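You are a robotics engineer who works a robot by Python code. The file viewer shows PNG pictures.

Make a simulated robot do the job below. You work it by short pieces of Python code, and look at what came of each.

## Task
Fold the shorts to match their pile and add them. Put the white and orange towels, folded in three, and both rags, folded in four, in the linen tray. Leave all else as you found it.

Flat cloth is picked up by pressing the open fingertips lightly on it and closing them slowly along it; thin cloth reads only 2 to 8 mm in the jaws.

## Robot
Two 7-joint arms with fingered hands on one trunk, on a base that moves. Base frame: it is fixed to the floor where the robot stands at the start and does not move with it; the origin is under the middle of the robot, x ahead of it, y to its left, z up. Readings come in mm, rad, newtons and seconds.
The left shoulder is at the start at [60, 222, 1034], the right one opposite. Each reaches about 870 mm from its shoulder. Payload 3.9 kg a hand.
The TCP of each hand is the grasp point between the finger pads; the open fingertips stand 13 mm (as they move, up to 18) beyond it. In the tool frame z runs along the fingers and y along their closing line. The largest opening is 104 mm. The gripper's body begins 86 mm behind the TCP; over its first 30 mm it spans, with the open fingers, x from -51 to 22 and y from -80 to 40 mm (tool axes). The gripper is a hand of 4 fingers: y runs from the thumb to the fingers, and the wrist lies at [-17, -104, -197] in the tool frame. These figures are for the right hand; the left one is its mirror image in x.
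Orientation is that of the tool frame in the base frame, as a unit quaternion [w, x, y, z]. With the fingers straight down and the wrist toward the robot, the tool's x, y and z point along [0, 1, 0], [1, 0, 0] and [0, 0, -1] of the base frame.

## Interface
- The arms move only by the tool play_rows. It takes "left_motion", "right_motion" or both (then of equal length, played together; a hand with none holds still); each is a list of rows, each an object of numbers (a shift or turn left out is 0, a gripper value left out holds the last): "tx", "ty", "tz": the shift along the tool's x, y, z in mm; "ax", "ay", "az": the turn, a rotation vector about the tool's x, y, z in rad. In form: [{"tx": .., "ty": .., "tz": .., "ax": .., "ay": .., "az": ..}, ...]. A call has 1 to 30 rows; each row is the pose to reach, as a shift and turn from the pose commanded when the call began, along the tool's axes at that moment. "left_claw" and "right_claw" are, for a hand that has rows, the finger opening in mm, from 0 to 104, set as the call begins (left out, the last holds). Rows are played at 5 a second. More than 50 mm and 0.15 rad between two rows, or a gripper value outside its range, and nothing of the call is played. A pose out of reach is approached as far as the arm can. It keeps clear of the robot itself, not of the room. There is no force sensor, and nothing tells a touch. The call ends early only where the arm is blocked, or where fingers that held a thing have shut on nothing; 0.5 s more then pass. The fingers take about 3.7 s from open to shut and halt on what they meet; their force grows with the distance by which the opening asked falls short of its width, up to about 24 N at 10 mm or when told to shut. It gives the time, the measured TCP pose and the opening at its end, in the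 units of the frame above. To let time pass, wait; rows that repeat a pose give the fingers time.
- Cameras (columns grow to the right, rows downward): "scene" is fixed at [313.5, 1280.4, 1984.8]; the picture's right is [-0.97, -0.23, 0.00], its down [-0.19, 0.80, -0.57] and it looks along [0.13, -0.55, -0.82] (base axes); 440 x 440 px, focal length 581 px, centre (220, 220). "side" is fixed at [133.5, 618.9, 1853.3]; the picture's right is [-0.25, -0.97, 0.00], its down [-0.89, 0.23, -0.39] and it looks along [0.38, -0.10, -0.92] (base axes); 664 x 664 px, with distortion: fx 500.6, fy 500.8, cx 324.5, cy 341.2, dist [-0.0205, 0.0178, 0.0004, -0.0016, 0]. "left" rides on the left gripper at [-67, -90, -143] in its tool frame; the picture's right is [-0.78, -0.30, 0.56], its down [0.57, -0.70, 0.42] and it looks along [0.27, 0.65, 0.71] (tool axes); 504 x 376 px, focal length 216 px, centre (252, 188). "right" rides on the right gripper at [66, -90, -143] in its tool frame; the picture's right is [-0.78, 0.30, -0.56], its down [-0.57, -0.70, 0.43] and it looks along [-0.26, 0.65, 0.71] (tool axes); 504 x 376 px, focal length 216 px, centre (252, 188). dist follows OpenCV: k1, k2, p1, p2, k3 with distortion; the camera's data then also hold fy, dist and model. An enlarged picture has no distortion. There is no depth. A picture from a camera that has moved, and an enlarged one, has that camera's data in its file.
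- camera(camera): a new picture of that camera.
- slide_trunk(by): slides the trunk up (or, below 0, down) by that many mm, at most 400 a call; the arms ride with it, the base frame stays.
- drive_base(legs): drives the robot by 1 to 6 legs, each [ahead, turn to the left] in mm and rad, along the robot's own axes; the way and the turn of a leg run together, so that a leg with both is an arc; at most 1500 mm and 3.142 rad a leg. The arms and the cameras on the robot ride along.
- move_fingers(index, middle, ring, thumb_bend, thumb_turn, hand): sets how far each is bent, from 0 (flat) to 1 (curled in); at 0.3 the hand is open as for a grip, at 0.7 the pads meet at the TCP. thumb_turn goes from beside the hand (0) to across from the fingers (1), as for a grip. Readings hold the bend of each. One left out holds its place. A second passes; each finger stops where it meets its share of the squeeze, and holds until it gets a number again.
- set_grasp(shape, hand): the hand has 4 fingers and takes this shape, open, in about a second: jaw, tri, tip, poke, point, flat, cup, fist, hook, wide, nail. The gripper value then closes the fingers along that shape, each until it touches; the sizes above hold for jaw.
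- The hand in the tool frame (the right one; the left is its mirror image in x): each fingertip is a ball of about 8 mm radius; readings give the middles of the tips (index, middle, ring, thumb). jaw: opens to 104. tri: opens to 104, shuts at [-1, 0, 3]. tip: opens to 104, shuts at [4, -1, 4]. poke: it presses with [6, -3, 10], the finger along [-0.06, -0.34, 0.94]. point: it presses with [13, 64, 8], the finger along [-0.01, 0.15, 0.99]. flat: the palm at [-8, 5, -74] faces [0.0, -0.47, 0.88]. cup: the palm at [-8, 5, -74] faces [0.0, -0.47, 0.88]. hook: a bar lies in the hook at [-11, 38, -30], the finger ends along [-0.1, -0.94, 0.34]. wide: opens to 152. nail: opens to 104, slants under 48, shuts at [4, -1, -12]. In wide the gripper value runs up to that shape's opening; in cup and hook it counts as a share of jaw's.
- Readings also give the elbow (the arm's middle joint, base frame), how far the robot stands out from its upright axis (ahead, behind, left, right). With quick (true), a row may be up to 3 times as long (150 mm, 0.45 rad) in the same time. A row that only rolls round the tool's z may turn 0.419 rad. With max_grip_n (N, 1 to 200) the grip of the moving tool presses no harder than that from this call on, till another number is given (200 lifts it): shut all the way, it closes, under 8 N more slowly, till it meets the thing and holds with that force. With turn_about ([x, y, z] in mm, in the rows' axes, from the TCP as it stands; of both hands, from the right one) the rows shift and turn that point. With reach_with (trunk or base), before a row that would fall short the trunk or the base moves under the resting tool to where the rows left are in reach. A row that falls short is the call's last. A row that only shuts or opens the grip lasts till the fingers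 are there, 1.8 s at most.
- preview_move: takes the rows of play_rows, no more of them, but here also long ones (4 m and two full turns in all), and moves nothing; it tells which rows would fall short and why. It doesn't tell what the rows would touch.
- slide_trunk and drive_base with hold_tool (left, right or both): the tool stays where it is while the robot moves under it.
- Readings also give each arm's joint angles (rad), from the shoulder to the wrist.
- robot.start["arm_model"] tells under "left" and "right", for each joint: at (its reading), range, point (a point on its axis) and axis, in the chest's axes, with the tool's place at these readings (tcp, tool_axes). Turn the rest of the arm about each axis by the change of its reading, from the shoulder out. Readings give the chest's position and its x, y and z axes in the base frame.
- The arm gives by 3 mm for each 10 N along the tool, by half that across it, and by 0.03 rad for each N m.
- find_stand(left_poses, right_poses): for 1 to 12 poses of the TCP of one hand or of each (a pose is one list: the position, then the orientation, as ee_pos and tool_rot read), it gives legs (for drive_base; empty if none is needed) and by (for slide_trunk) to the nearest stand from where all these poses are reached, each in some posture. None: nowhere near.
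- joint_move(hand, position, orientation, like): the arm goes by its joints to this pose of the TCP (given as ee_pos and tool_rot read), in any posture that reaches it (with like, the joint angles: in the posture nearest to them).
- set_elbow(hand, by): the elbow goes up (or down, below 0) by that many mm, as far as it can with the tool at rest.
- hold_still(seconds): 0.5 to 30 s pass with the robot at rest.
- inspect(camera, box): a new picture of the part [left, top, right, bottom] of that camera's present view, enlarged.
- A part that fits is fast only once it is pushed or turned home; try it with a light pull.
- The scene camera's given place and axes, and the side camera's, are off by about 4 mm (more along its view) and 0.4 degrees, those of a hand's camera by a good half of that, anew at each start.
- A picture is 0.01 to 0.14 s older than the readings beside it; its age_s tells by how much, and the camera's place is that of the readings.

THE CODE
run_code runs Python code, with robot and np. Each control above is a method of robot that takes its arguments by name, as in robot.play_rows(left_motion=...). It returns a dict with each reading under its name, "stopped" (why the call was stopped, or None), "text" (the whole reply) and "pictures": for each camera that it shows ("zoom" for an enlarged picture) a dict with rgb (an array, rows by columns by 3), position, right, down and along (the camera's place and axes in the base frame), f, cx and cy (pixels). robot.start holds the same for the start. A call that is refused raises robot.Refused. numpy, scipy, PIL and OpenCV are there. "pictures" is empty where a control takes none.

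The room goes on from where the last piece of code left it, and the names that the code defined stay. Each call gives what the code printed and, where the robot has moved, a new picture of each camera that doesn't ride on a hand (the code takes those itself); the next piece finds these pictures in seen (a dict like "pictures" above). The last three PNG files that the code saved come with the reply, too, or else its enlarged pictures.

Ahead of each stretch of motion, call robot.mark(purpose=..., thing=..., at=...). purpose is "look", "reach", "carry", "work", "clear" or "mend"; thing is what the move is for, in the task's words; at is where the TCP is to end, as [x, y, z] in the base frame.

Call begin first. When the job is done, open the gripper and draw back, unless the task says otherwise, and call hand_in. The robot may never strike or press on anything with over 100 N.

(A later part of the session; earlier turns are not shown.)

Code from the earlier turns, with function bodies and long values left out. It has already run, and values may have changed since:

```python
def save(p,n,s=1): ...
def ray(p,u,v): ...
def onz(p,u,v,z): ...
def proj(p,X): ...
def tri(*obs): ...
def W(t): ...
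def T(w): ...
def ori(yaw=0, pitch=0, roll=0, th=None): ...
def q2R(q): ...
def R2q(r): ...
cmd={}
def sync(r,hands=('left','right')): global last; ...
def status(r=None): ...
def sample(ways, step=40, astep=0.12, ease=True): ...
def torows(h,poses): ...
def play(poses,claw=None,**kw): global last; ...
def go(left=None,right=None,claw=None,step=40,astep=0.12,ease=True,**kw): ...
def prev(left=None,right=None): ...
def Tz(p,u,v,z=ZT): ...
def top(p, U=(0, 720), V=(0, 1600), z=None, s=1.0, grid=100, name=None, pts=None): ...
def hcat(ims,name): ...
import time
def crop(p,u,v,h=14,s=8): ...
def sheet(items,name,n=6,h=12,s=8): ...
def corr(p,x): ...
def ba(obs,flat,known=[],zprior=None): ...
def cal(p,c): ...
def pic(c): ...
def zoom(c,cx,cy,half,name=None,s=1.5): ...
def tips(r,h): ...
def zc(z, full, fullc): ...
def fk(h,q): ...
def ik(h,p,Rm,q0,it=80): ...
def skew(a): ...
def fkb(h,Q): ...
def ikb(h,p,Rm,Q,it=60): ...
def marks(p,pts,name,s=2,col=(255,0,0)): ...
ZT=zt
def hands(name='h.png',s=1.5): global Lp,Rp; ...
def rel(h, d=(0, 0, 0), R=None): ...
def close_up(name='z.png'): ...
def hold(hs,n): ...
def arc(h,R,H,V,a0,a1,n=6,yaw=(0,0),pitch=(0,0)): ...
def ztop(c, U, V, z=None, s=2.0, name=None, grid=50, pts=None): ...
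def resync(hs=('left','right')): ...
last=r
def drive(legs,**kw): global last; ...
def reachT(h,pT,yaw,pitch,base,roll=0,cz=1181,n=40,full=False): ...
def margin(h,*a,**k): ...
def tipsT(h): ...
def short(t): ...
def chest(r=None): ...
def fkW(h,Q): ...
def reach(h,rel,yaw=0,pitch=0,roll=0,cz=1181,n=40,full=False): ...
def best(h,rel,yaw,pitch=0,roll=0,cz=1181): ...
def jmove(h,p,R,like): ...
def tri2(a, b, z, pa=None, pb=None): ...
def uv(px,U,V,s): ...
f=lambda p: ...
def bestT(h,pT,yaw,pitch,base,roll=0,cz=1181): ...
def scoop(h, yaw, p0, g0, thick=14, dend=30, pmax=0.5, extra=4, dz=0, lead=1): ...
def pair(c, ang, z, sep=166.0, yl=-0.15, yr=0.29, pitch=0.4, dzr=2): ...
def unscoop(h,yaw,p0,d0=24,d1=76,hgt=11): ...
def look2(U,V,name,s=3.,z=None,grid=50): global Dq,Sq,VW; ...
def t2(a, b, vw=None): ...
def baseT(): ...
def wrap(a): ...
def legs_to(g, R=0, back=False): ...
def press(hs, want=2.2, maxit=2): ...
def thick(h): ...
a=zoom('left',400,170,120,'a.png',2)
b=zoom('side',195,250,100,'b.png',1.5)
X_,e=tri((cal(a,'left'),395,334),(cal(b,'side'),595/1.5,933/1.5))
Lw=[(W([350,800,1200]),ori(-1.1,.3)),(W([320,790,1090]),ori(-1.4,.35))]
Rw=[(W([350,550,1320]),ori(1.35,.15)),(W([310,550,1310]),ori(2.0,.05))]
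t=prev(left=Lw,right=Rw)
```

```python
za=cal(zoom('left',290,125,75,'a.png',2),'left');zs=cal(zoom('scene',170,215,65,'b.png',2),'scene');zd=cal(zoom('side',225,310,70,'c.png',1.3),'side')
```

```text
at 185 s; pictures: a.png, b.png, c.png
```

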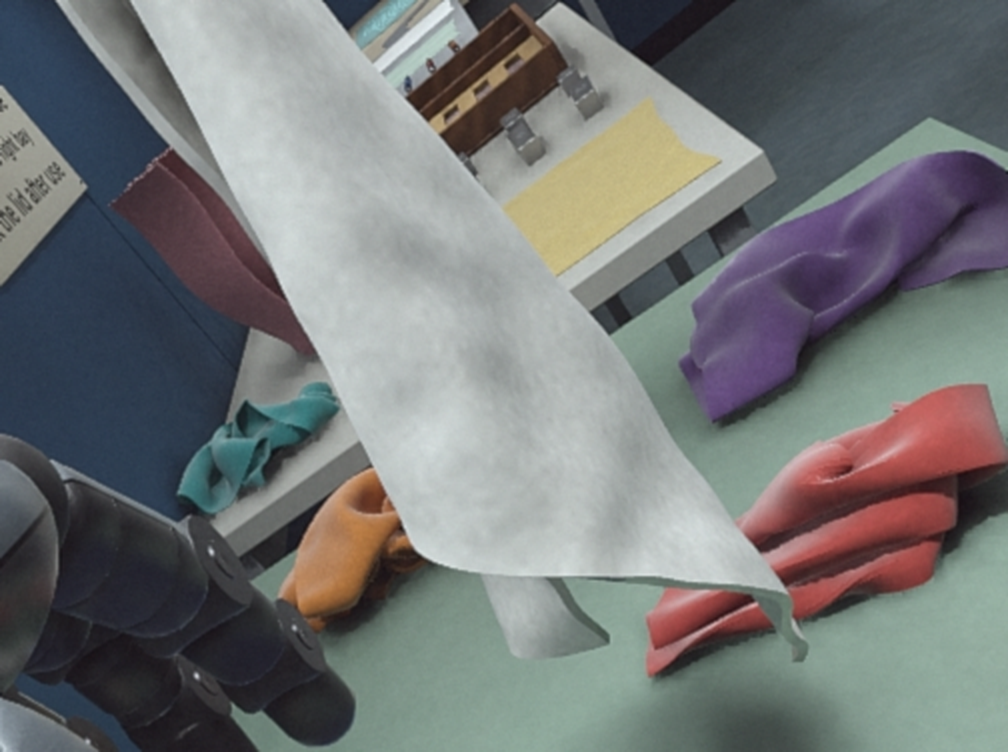

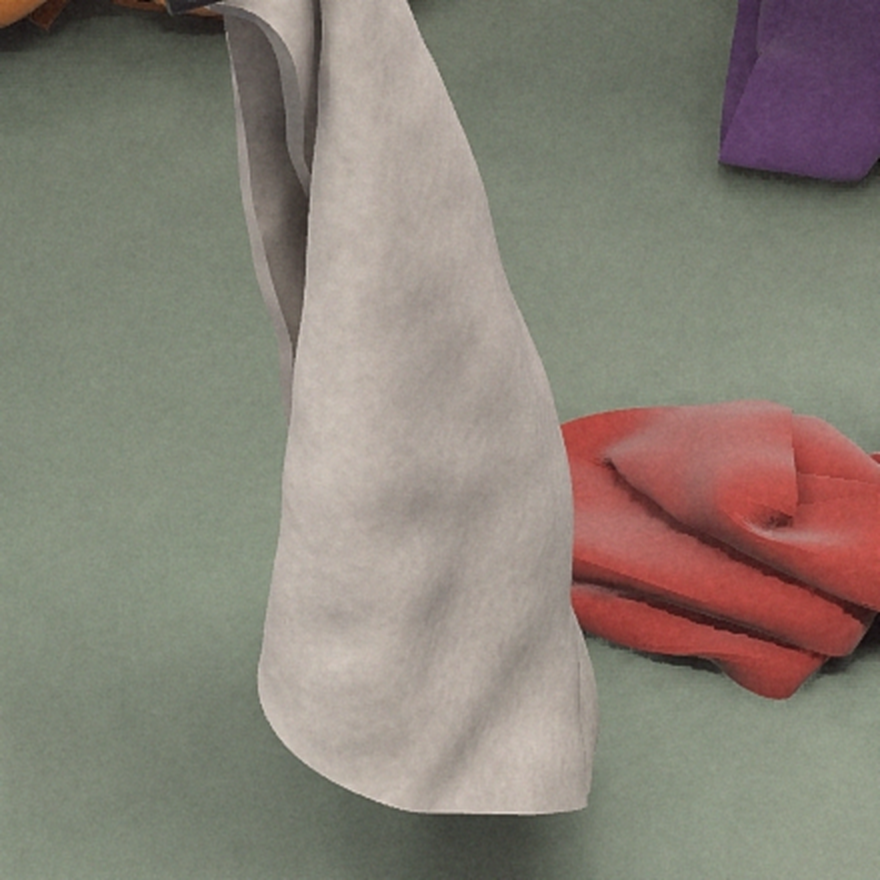

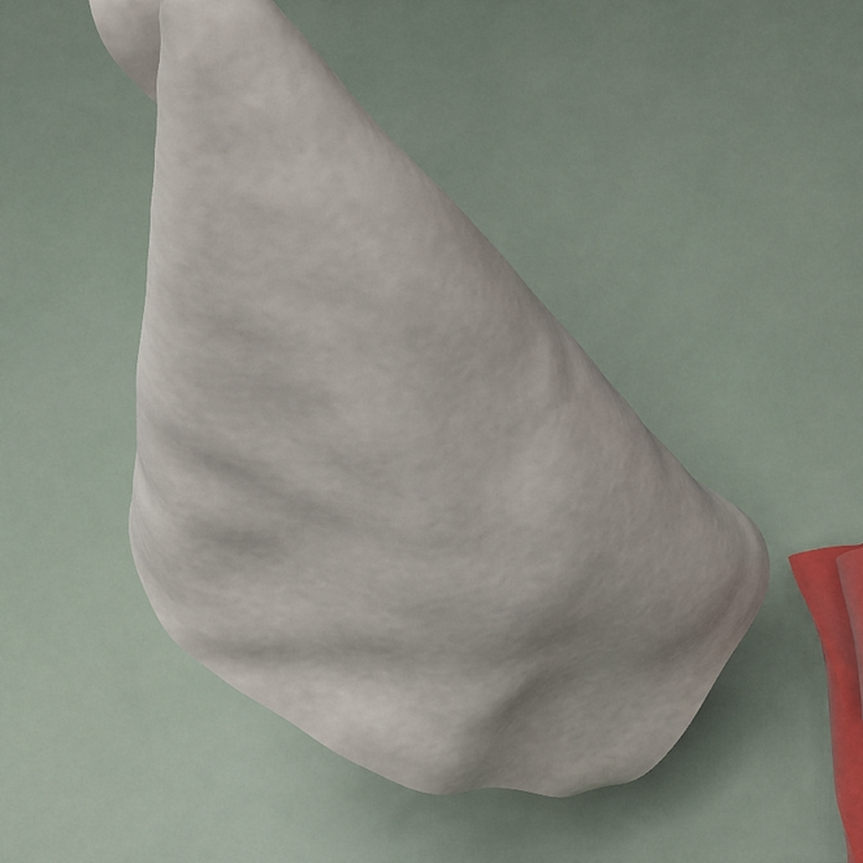

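```python
zr=cal(zoom('right',170,265,70,'a.png',2),'right')
Bp=np.array(last['right_ee_pos'])
def along(p,u,v,ds):
    o,d=ray(p,u,v);return [(T(o+d*s).round(),round(np.linalg.norm(o+d*s-Bp))) for s in ds]
print('S1',along(za,515/2,657/2,range(300,520,40)));print('S2',along(za,608/2,640/2,range(300,520,40)));print('R',along(za,800/2,660/2,range(300,520,40)))
X_,e=tri((za,430/2,560/2),(zs,262/2,700/2),(zd,150/1.3,605/1.3));print('left fold end',T(X_).round(),e,np.linalg.norm(X_-Bp))
X_,e=tri((za,790/2,598/2),(zs,587/2,808/2));print('near R',T(X_).round(),e,np.linalg.norm(X_-Bp))
```

```text
S1 [(array([ 303.,  666., 1033.]), 299), (array([ 313.,  633., 1012.]), 309), (array([323., 601., 990.]), 323), (array([333., 569., 969.]), 342), (array([342., 537., 947.]), 364), (array([352., 504., 926.]), 389)]
S2 [(array([ 280.,  666., 1024.]), 309), (array([ 287.,  634., 1001.]), 320), (array([294., 602., 978.]), 335), (array([301., 570., 955.]), 355), (array([307., 538., 932.]), 377), (array([314., 505., 910.]), 402)]
R [(array([242., 680., 999.]), 342), (array([244., 650., 973.]), 356), (array([245., 619., 947.]), 374), (array([247., 589., 921.]), 395), (array([249., 559., 895.]), 419), (array([250., 528., 869.]), 445)]
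left fold end [ 308.  618. 1046.] [10.6, 16.3, 25.0] 271.6478971021127
near R [239. 566. 930.] [0.5, 0.5] 386.3584605000905
at 185 s; pictures: a.png
```

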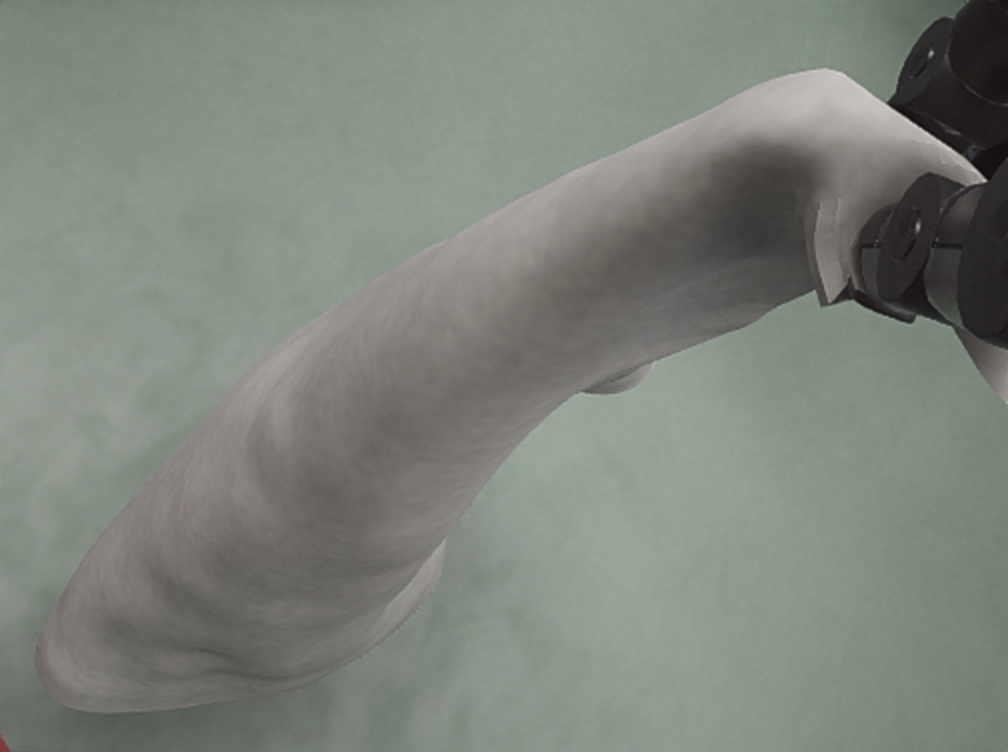

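```python
Rw=[(W([470,570,1255]),ori(1.55,.15,-.15)),(W([455,570,1215]),ori(1.55,.15,-.15)),(W([330,560,1080]),ori(1.55,.1,-.1)),(W([250,550,985]),ori(1.55,0,0))]
Lw=[(W([330,820,1090]),ori(-1.2,.3)),(W([340,830,1080]),ori(-1.1,.25)),(W([380,830,1060]),ori(-1.,.15)),(W([420,830,1040]),ori(-.9,.1))]
t=prev(right=Rw,left=Lw);print(short(t))
if t.startswith('every'):
    r=go(right=Rw,left=Lw,step=30);r=drive([[-137,0]]);status();print(thick('right'))
    look2((60,520),(420,760),'a.png',2.2);hands()
```

```text
every row is in reach
left T [ 280.6  828.  1040.6] err [-7.2  5.   0.6] rot err 0.015 gap 69.7 elb [ -90. 1058. 1106.] q [ 0.53  1.17 -0.21  1.97  1.56 -1.25 -0.23]
right T [111.2 549.2 985.3] err [-3.4  4.9  0.3] rot err 0.016 gap 0.0 elb [ -33.  135. 1132.] q [ 0.85  1.14 -0.78  2.4   1.6  -1.12 -0.22]
base [-289.  583.] -0.002 chest z 1182.4 t 190.9 stopped None
[4.7 8.2]
at 191 s; pictures: scene, side, a.png, h.png
```

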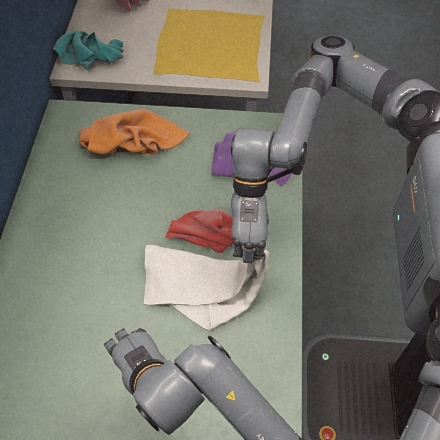

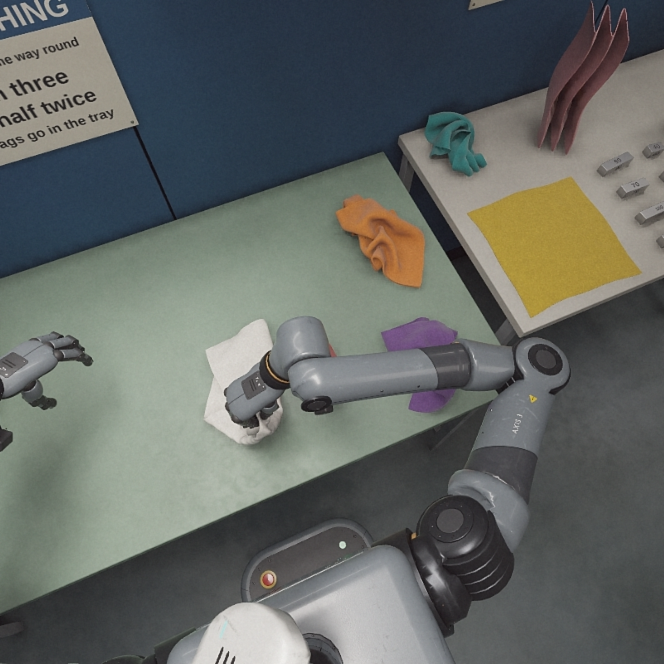

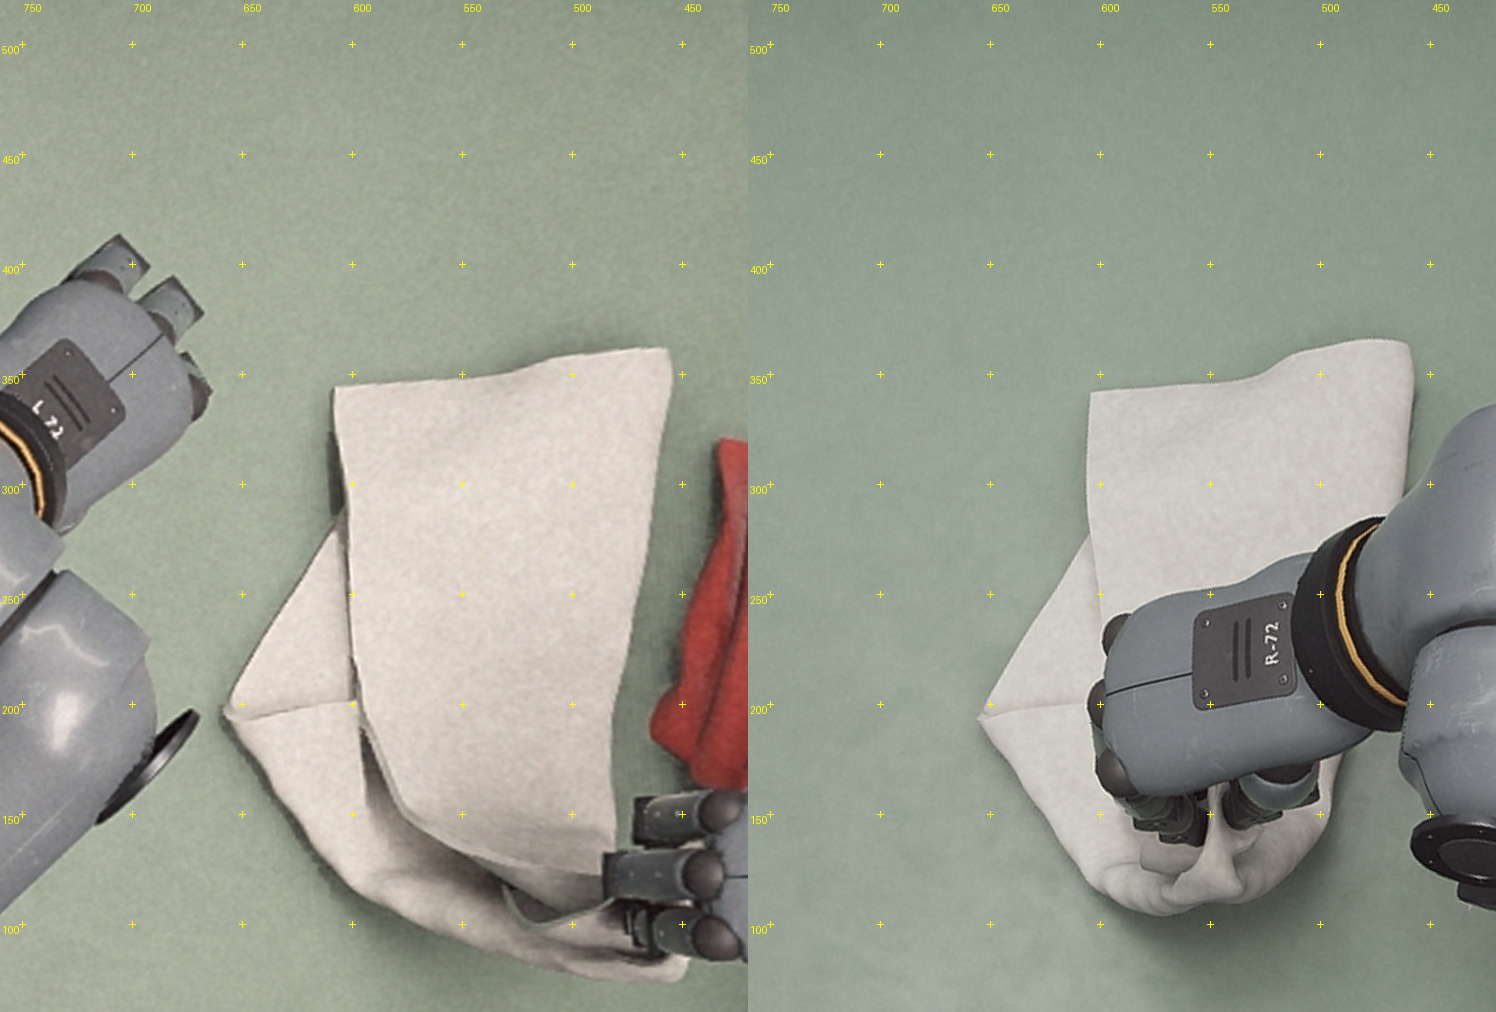

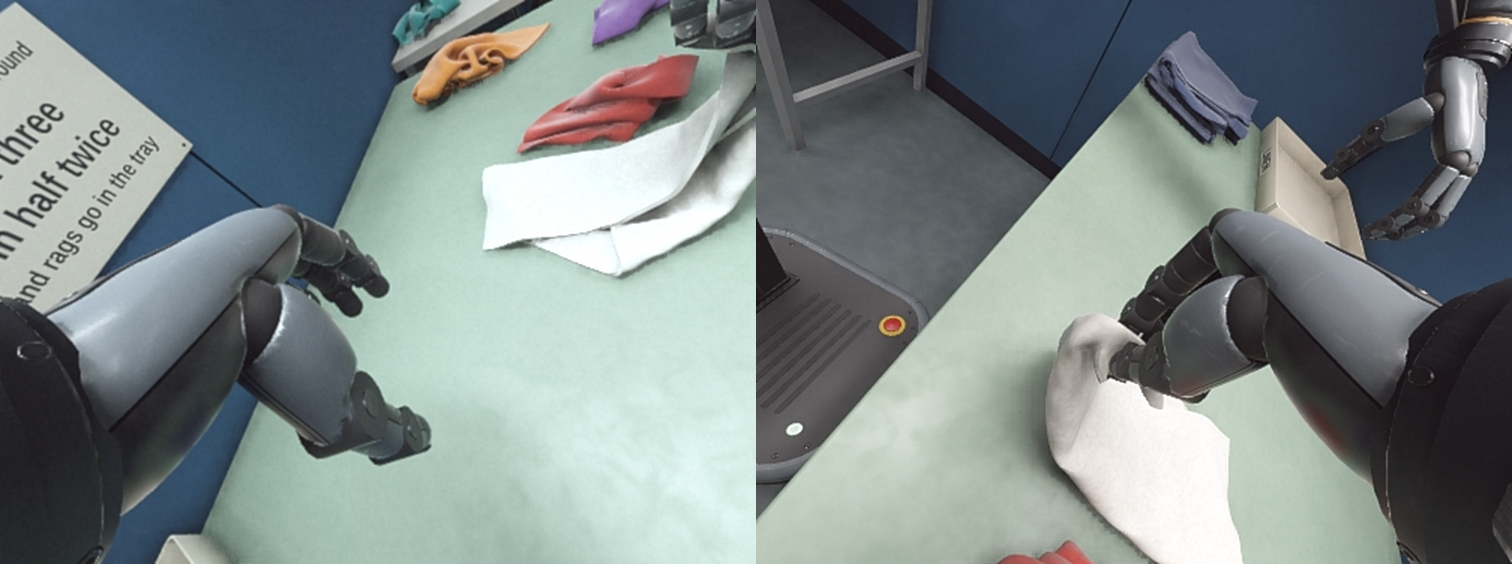

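```python
print('S',t2((335,387),(1091,393)))
r=go(left=[(W([312,610,900]),ori(-1.7,.1)),(W([314,584,870]),ori(-1.8,.1))],claw=dict(left=50));resync()
print(tipsT('left'));Lp=pic('left');top(Lp,(220,420),(480,680),ZT+6,3.5,50,'a.png',pts=list(tipsT('left')))
```

```text
S (array([345.1, 604.6, 827. ]), 0.3)
[[296. 561. 869.]
 [317. 556. 869.]
 [337. 552. 872.]
 [320. 623. 864.]]
at 193 s; pictures: scene, side, a.png
```

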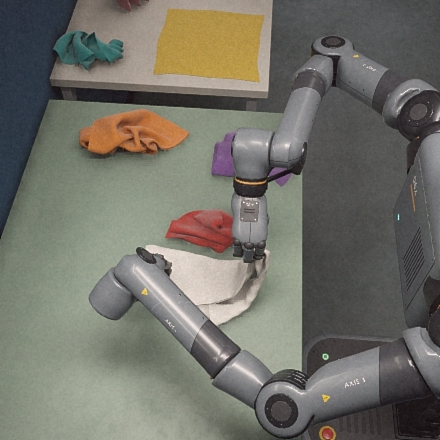

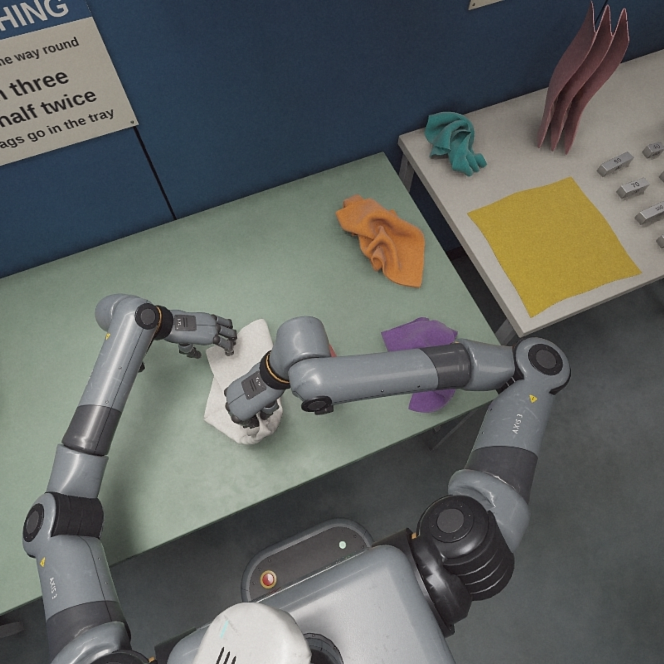

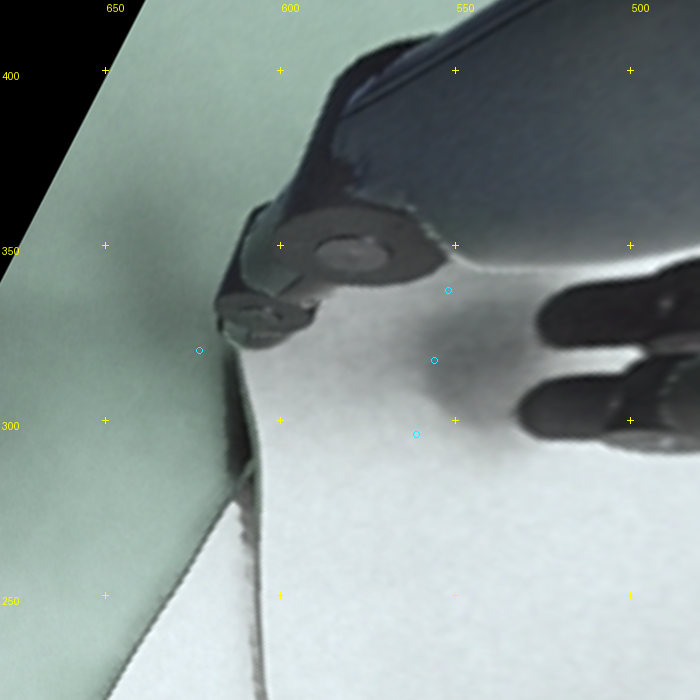

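```python
r=go(left=[(W([316,588,834]),ori(-1.8,.1))],step=14);press(['left'],1.6)
r=play({'left':[rel('left',(0,0,-min(2,.3*i))) for i in range(11)]},claw=dict(left=0));print(thick('left'),r['left_ee_pos'][2]-cmd['left'][0][2])
r=go(left=[rel('left',(-5,15,60))],step=18);status();print(thick('left'));close_up();hands()
```

```text
give {'left': np.float64(1.6)} z {'left': 835.6}
[5.  4.5] 3.1000000000000227
left T [311.9 603.1 891.5] err [ 0.9  0.3 -0.5] rot err 0.006 gap 1.4 elb [  44.  885. 1063.] q [ 0.96  0.5  -0.69  1.28  1.63 -1.42 -1.09]
right T [113.3 549.1 984.7] err [ 0.8  0.2 -0.7] rot err 0.000 gap 0.0 elb [ -33.  135. 1131.] q [ 0.85  1.14 -0.78  2.4   1.6  -1.12 -0.22]
base [-289.  583.] -0.002 chest z 1181.5 t 200.6 stopped None
[3.1 4.5]
at 201 s; pictures: scene, side, z.png, h.png
```

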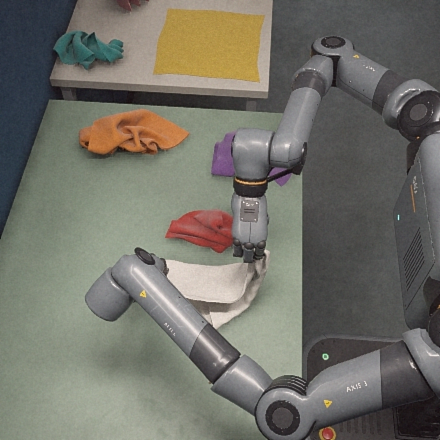

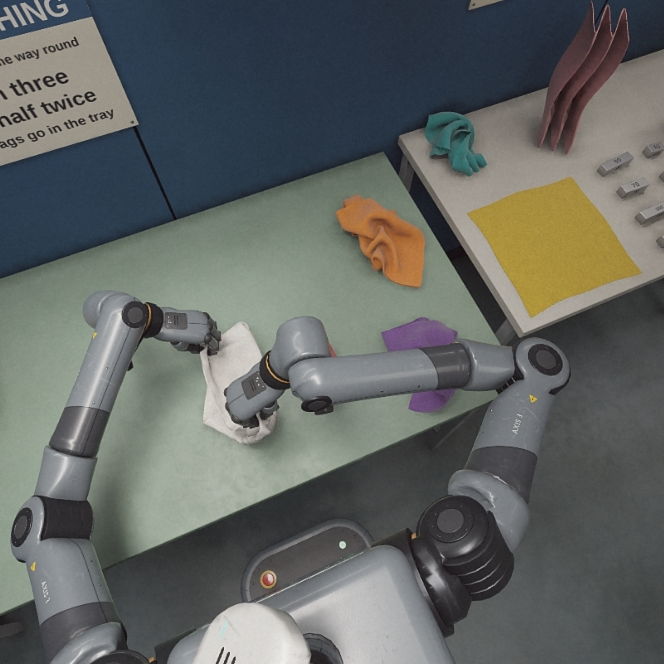

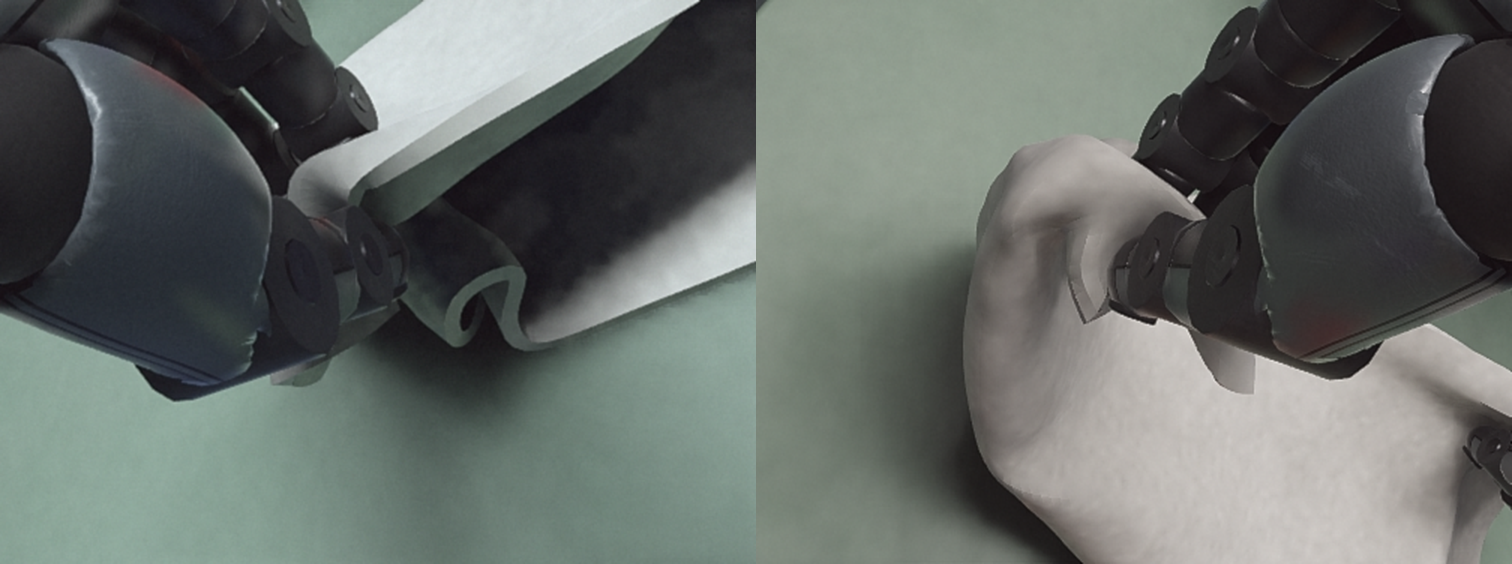

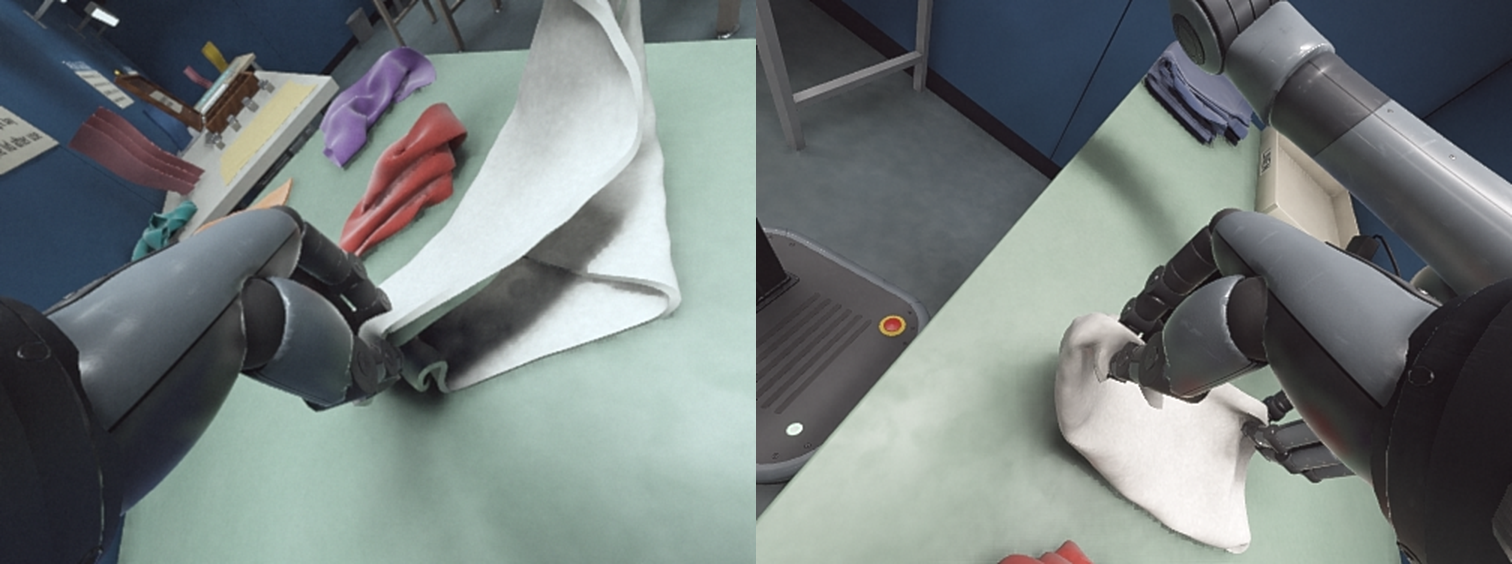

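```python
robot.mark(purpose='work',thing='white towel',at=W([160,530,850]).tolist())
Lw=[(W([350,690,1030]),ori(-1.2,.1)),(W([390,800,1130]),ori(-.6,.15)),(W([410,845,1150]),ori(-.35,.15))]
Rw=[(W([210,530,1080]),ori(1.1,.05)),(W([350,535,1140]),ori(.55,.15)),(W([410,535,1150]),ori(.35,.15))]
t=prev(left=Lw,right=Rw);print(short(t))
if t.startswith('every'):
    r=go(left=Lw,right=Rw,step=32);status();print(thick('left'),thick('right'));hands()
    zoom('side',110,300,140,'a.png',1.3)
```

```text
every row is in reach
left T [ 410.6  844.7 1148.9] err [ 0.7 -0.2 -1.1] rot err 0.009 gap 1.2 elb [   0. 1007. 1154.] q [ 1.01  1.02 -0.45  1.6   1.17 -1.31  0.25]
right T [ 409.7  534.6 1149.8] err [-0.2 -0.5 -0.2] rot err 0.006 gap 0.0 elb [  62.  239. 1198.] q [ 1.35  0.81 -0.9   1.62  1.03 -1.25  0.71]
base [-289.  583.] -0.002 chest z 1184.2 t 204.6 stopped None
[2.7 2.3] [6.6 7.5]
at 206 s; pictures: scene, side, h.png, a.png
```

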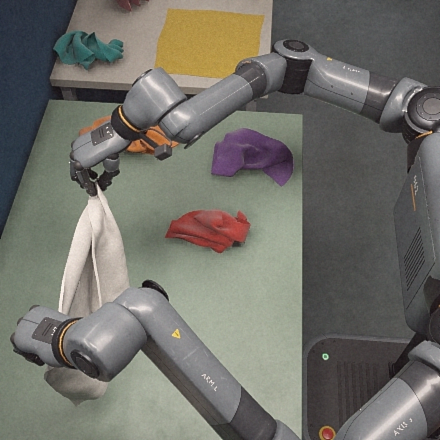

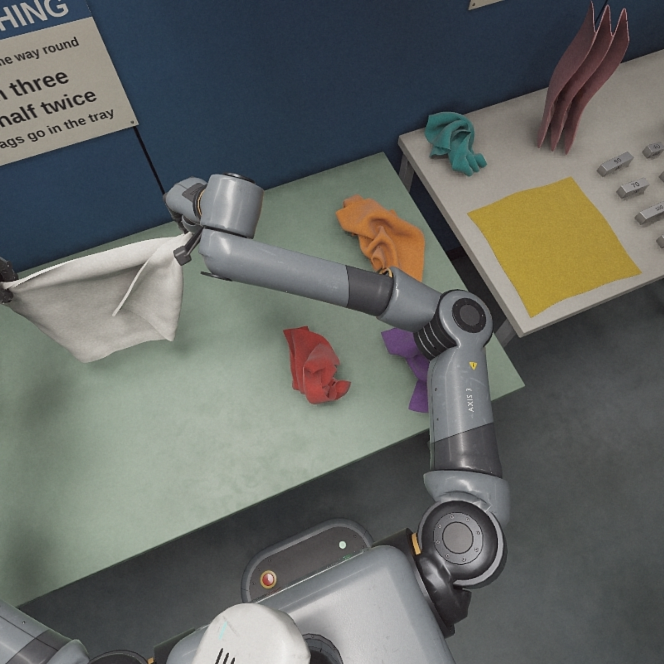

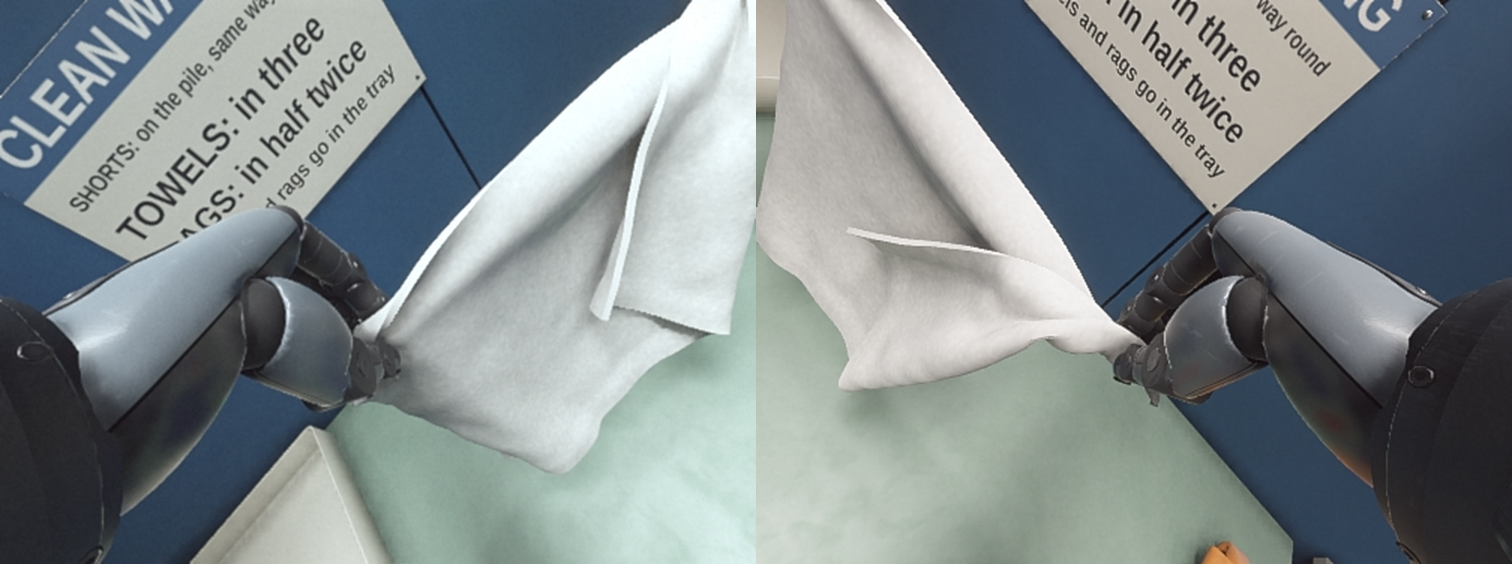

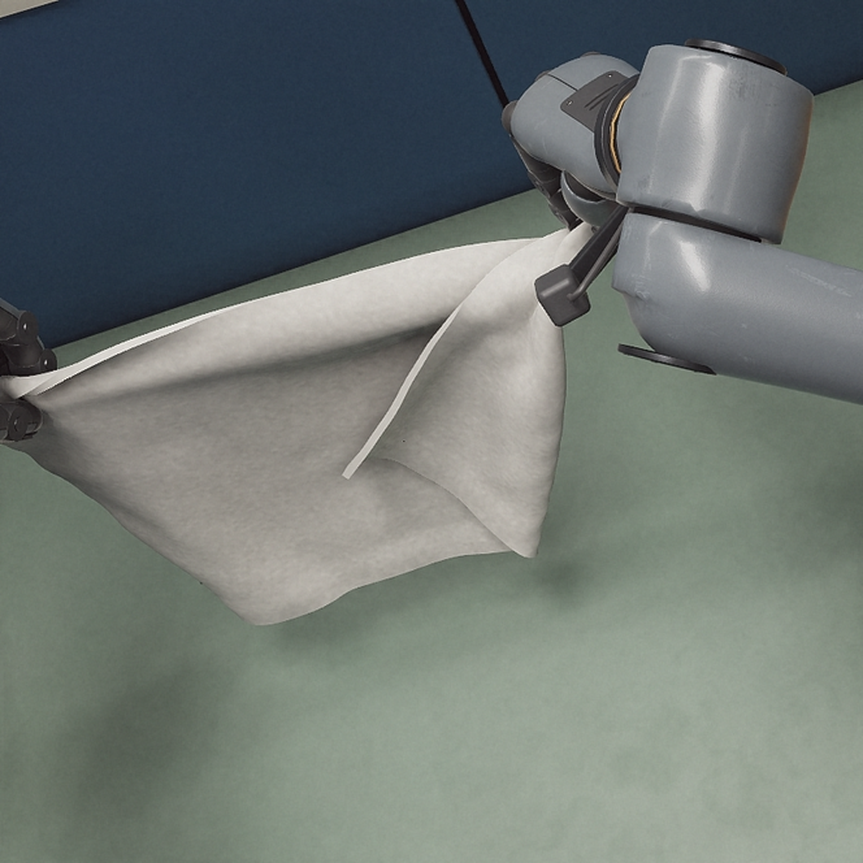

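```python
Lw=[(W([385,850,1150]),ori(-.35,.15)),(W([370,855,1150]),ori(-.35,.15))]
Rw=[(W([350,535,1150]),ori(1.3,.1,-.15)),(W([320,538,1150]),ori(2.25,0,-.25))]
t=prev(left=Lw,right=Rw);print(short(t))
if t.startswith('every'):
    r=go(left=Lw,right=Rw,astep=.145);status();time.sleep(1.);print(thick('left'),thick('right'));hands()
    zoom('side',130,330,140,'a.png',1.3)
```

```text
every row is in reach
left T [ 370.   852.1 1148.5] err [ 0.4 -2.9 -1.5] rot err 0.009 gap 1.2 elb [ -30. 1032. 1150.] q [ 0.89  1.13 -0.37  1.78  1.22 -1.32  0.3 ]
right T [ 319.2  541.5 1149.9] err [-1.3  3.3 -0.1] rot err 0.016 gap 0.0 elb [  77.  276. 1206.] q [ 1.41  0.67 -0.65  1.24  1.97 -1.75 -1.34]
base [-289.  583.] -0.002 chest z 1182.1 t 210.4 stopped None
[3.6 2.3] [6.9 6.6]
at 211 s; pictures: scene, side, h.png, a.png
```

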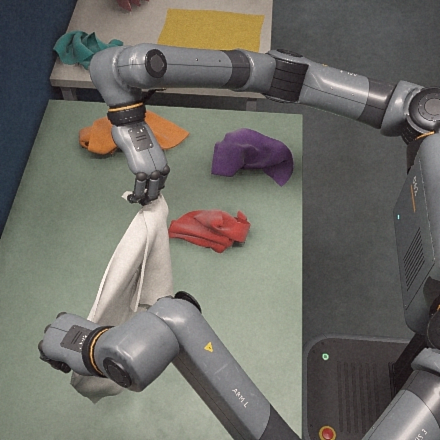

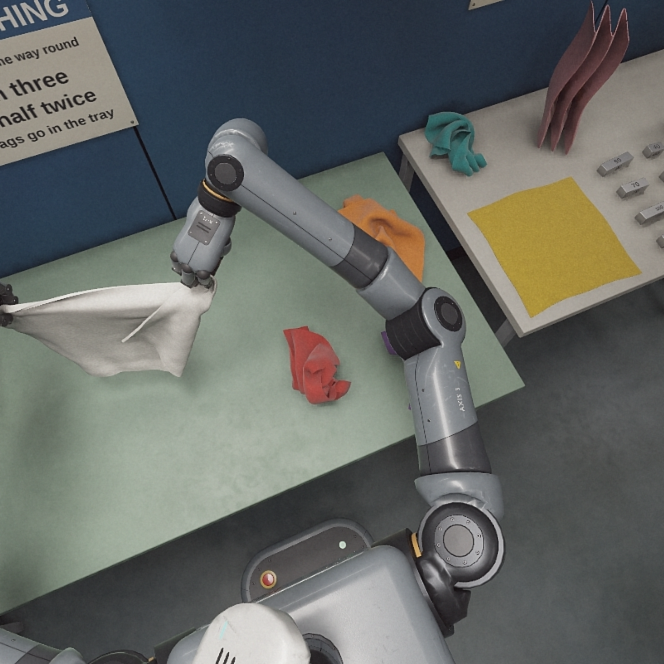

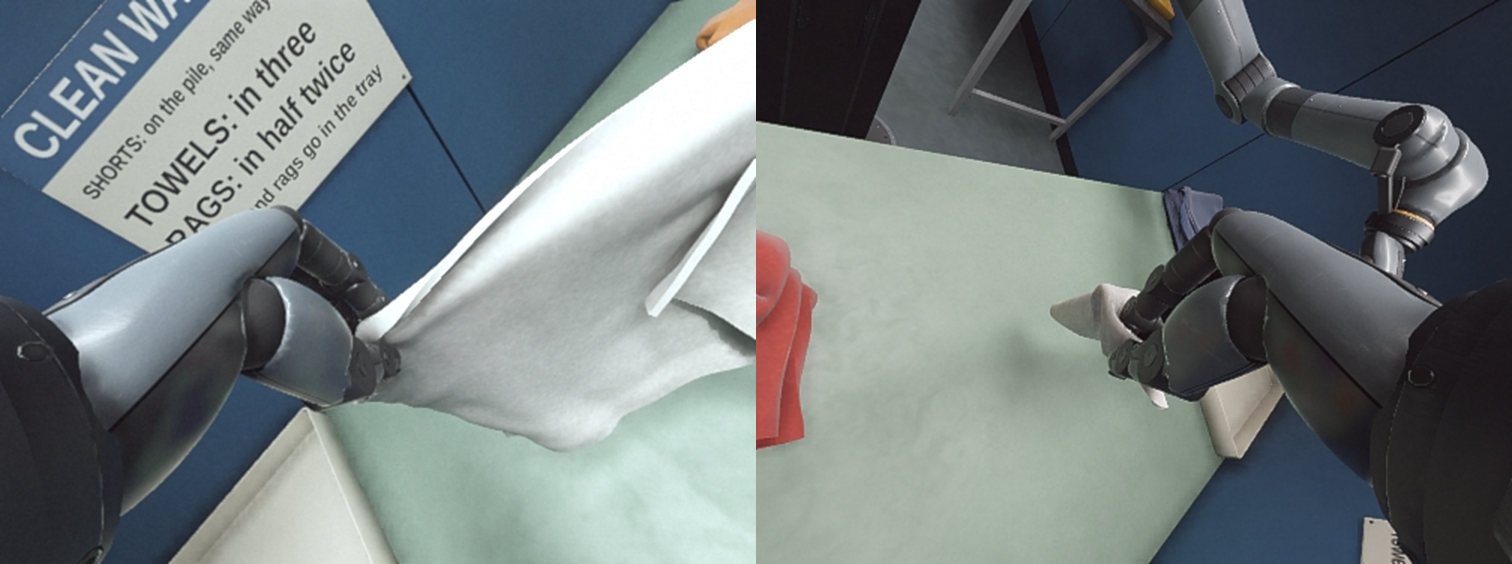

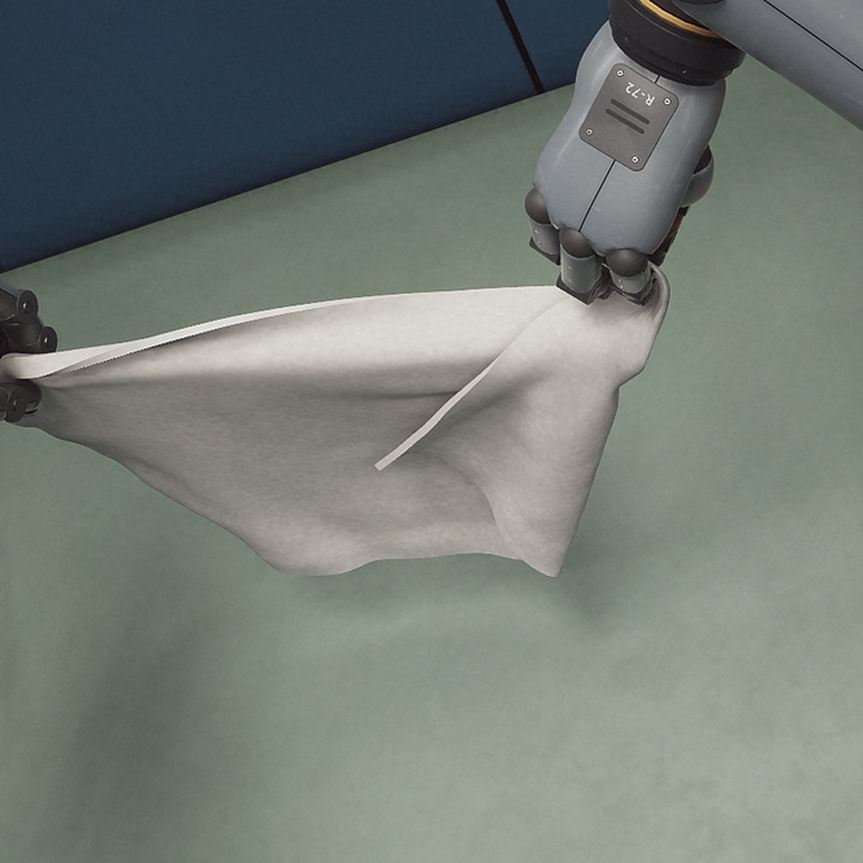

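```python
Lw=[(W([170,845,1125]),ori(-.45,.05)),(W([150,845,1075]),ori(-.45,0)),(W([215,845,1015]),ori(-.45,0)),(W([340,845,910]),ori(-.45,0)),(W([415,845,856]),ori(-.45,0))]
Rw=[(W([170,545,1125]),ori(2.0,0,-.1)),(W([150,545,1075]),ori(1.9,0,-.1)),(W([215,545,1015]),ori(1.8,0,-.1)),(W([340,545,910]),ori(1.6,0,-.15)),(W([415,545,858]),ori(1.5,0,-.2))]
t=prev(left=Lw,right=Rw);print(short(t))
if t.startswith('every'):
    r=go(left=Lw,right=Rw,step=30);status();print(thick('left'),thick('right'));hands()
    look2((80,500),(470,900),'a.png',1.8)
```

```text
every row is in reach
left T [415.8 844.6 855.2] err [ 0.8 -0.3 -0.8] rot err 0.005 gap 1.2 elb [ -16.  974. 1048.] q [ 0.72  0.78 -0.61  1.35  1.02 -0.98 -0.01]
right T [414.6 544.9 857.7] err [-0.4 -0.2 -0.3] rot err 0.004 gap 0.0 elb [  63.  302. 1090.] q [ 1.09  0.48 -0.91  1.04  1.53 -1.03 -1.03]
base [-289.  583.] -0.002 chest z 1183.1 t 216.0 stopped None
[2.3 2.3] [5.  4.4]
at 216 s; pictures: scene, side, h.png, a.png
```

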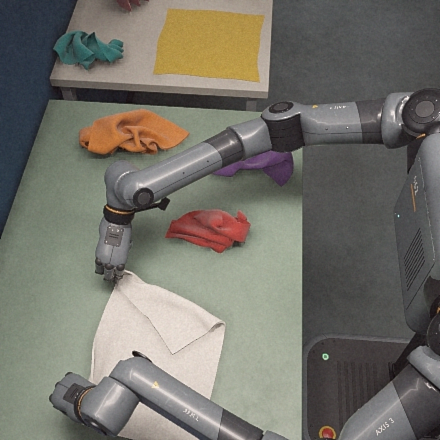

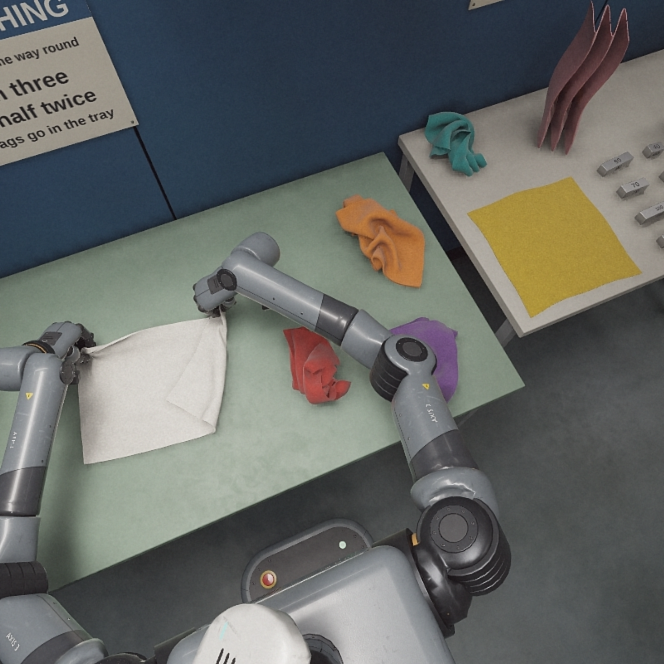

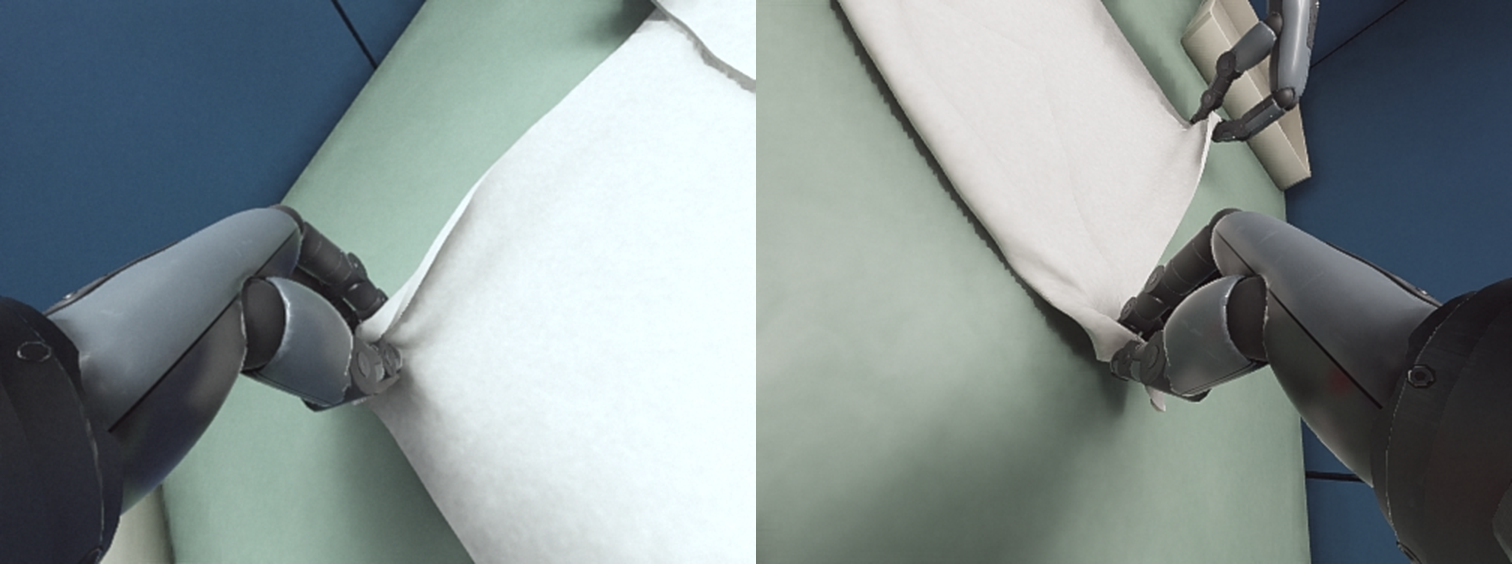

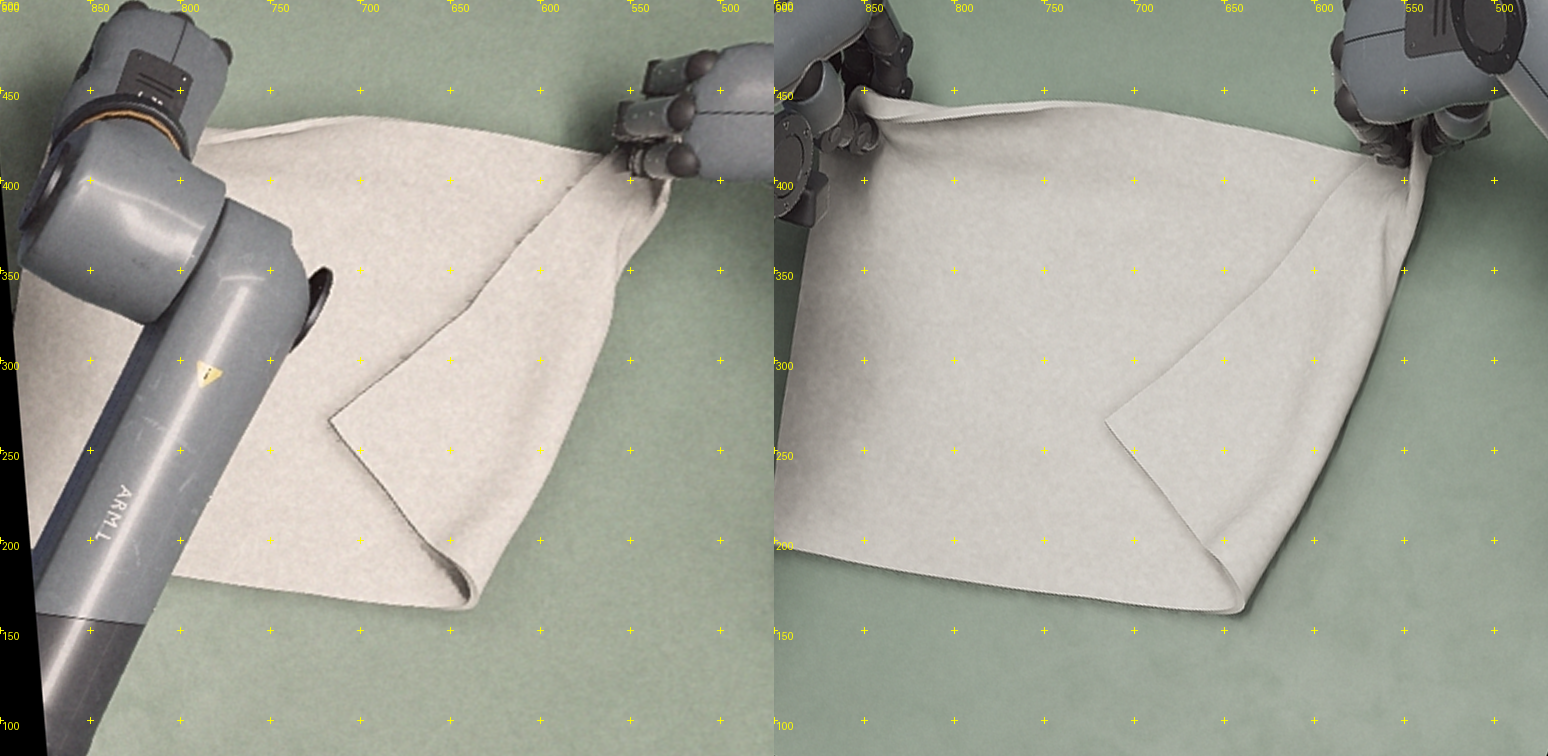

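```python
print('A',t2((329,421),(1105,422)),'fold',t2((472,607),(1242,611)))
robot.mark(purpose='reach',thing='white towel',at=W([271,680,838]).tolist())
r=play({'left':[rel('left',(3*i,0,-1*i)) for i in range(1,6)]},claw=dict(left=46))
Lw=[rel('left',(12,3,12)),rel('left',(12,3,55)),(W([320,760,915]),ori(-1.7,.05)),(W([272,682,872]),ori(-2.3,.06))]
t=prev(left=Lw);print(short(t))
if t.startswith('every'):
    r=go(left=Lw,astep=.14,step=35);status();resync(['left'])
    Lp=pic('left');top(Lp,(170,370),(600,800),ZT+8,3.5,50,'b.png',pts=list(tipsT('left')))
    im,Dq=ztop('side',(100,500),(460,960),ZT+4,2,'a.png')
```

```text
A (array([266.3, 716.5, 832.2]), 0.0) fold (array([161.4, 639.3, 835.8]), 1.4)
every row is in reach
left T [272.5 681.4 870.9] err [ 0.5 -0.5 -1.1] rot err 0.004 gap 45.3 elb [  39.  900. 1064.] q [ 0.95  0.55 -0.7   1.24  1.7  -1.76 -1.55]
right T [414.5 544.8 857.7] err [-0.5 -0.3 -0.3] rot err 0.003 gap 0.0 elb [  65.  299. 1093.] q [ 1.1   0.5  -0.94  1.04  1.56 -1.02 -1.03]
base [-289.  583.] -0.002 chest z 1181.8 t 221.6 stopped None
at 222 s; pictures: scene, side, b.png, a.png
```

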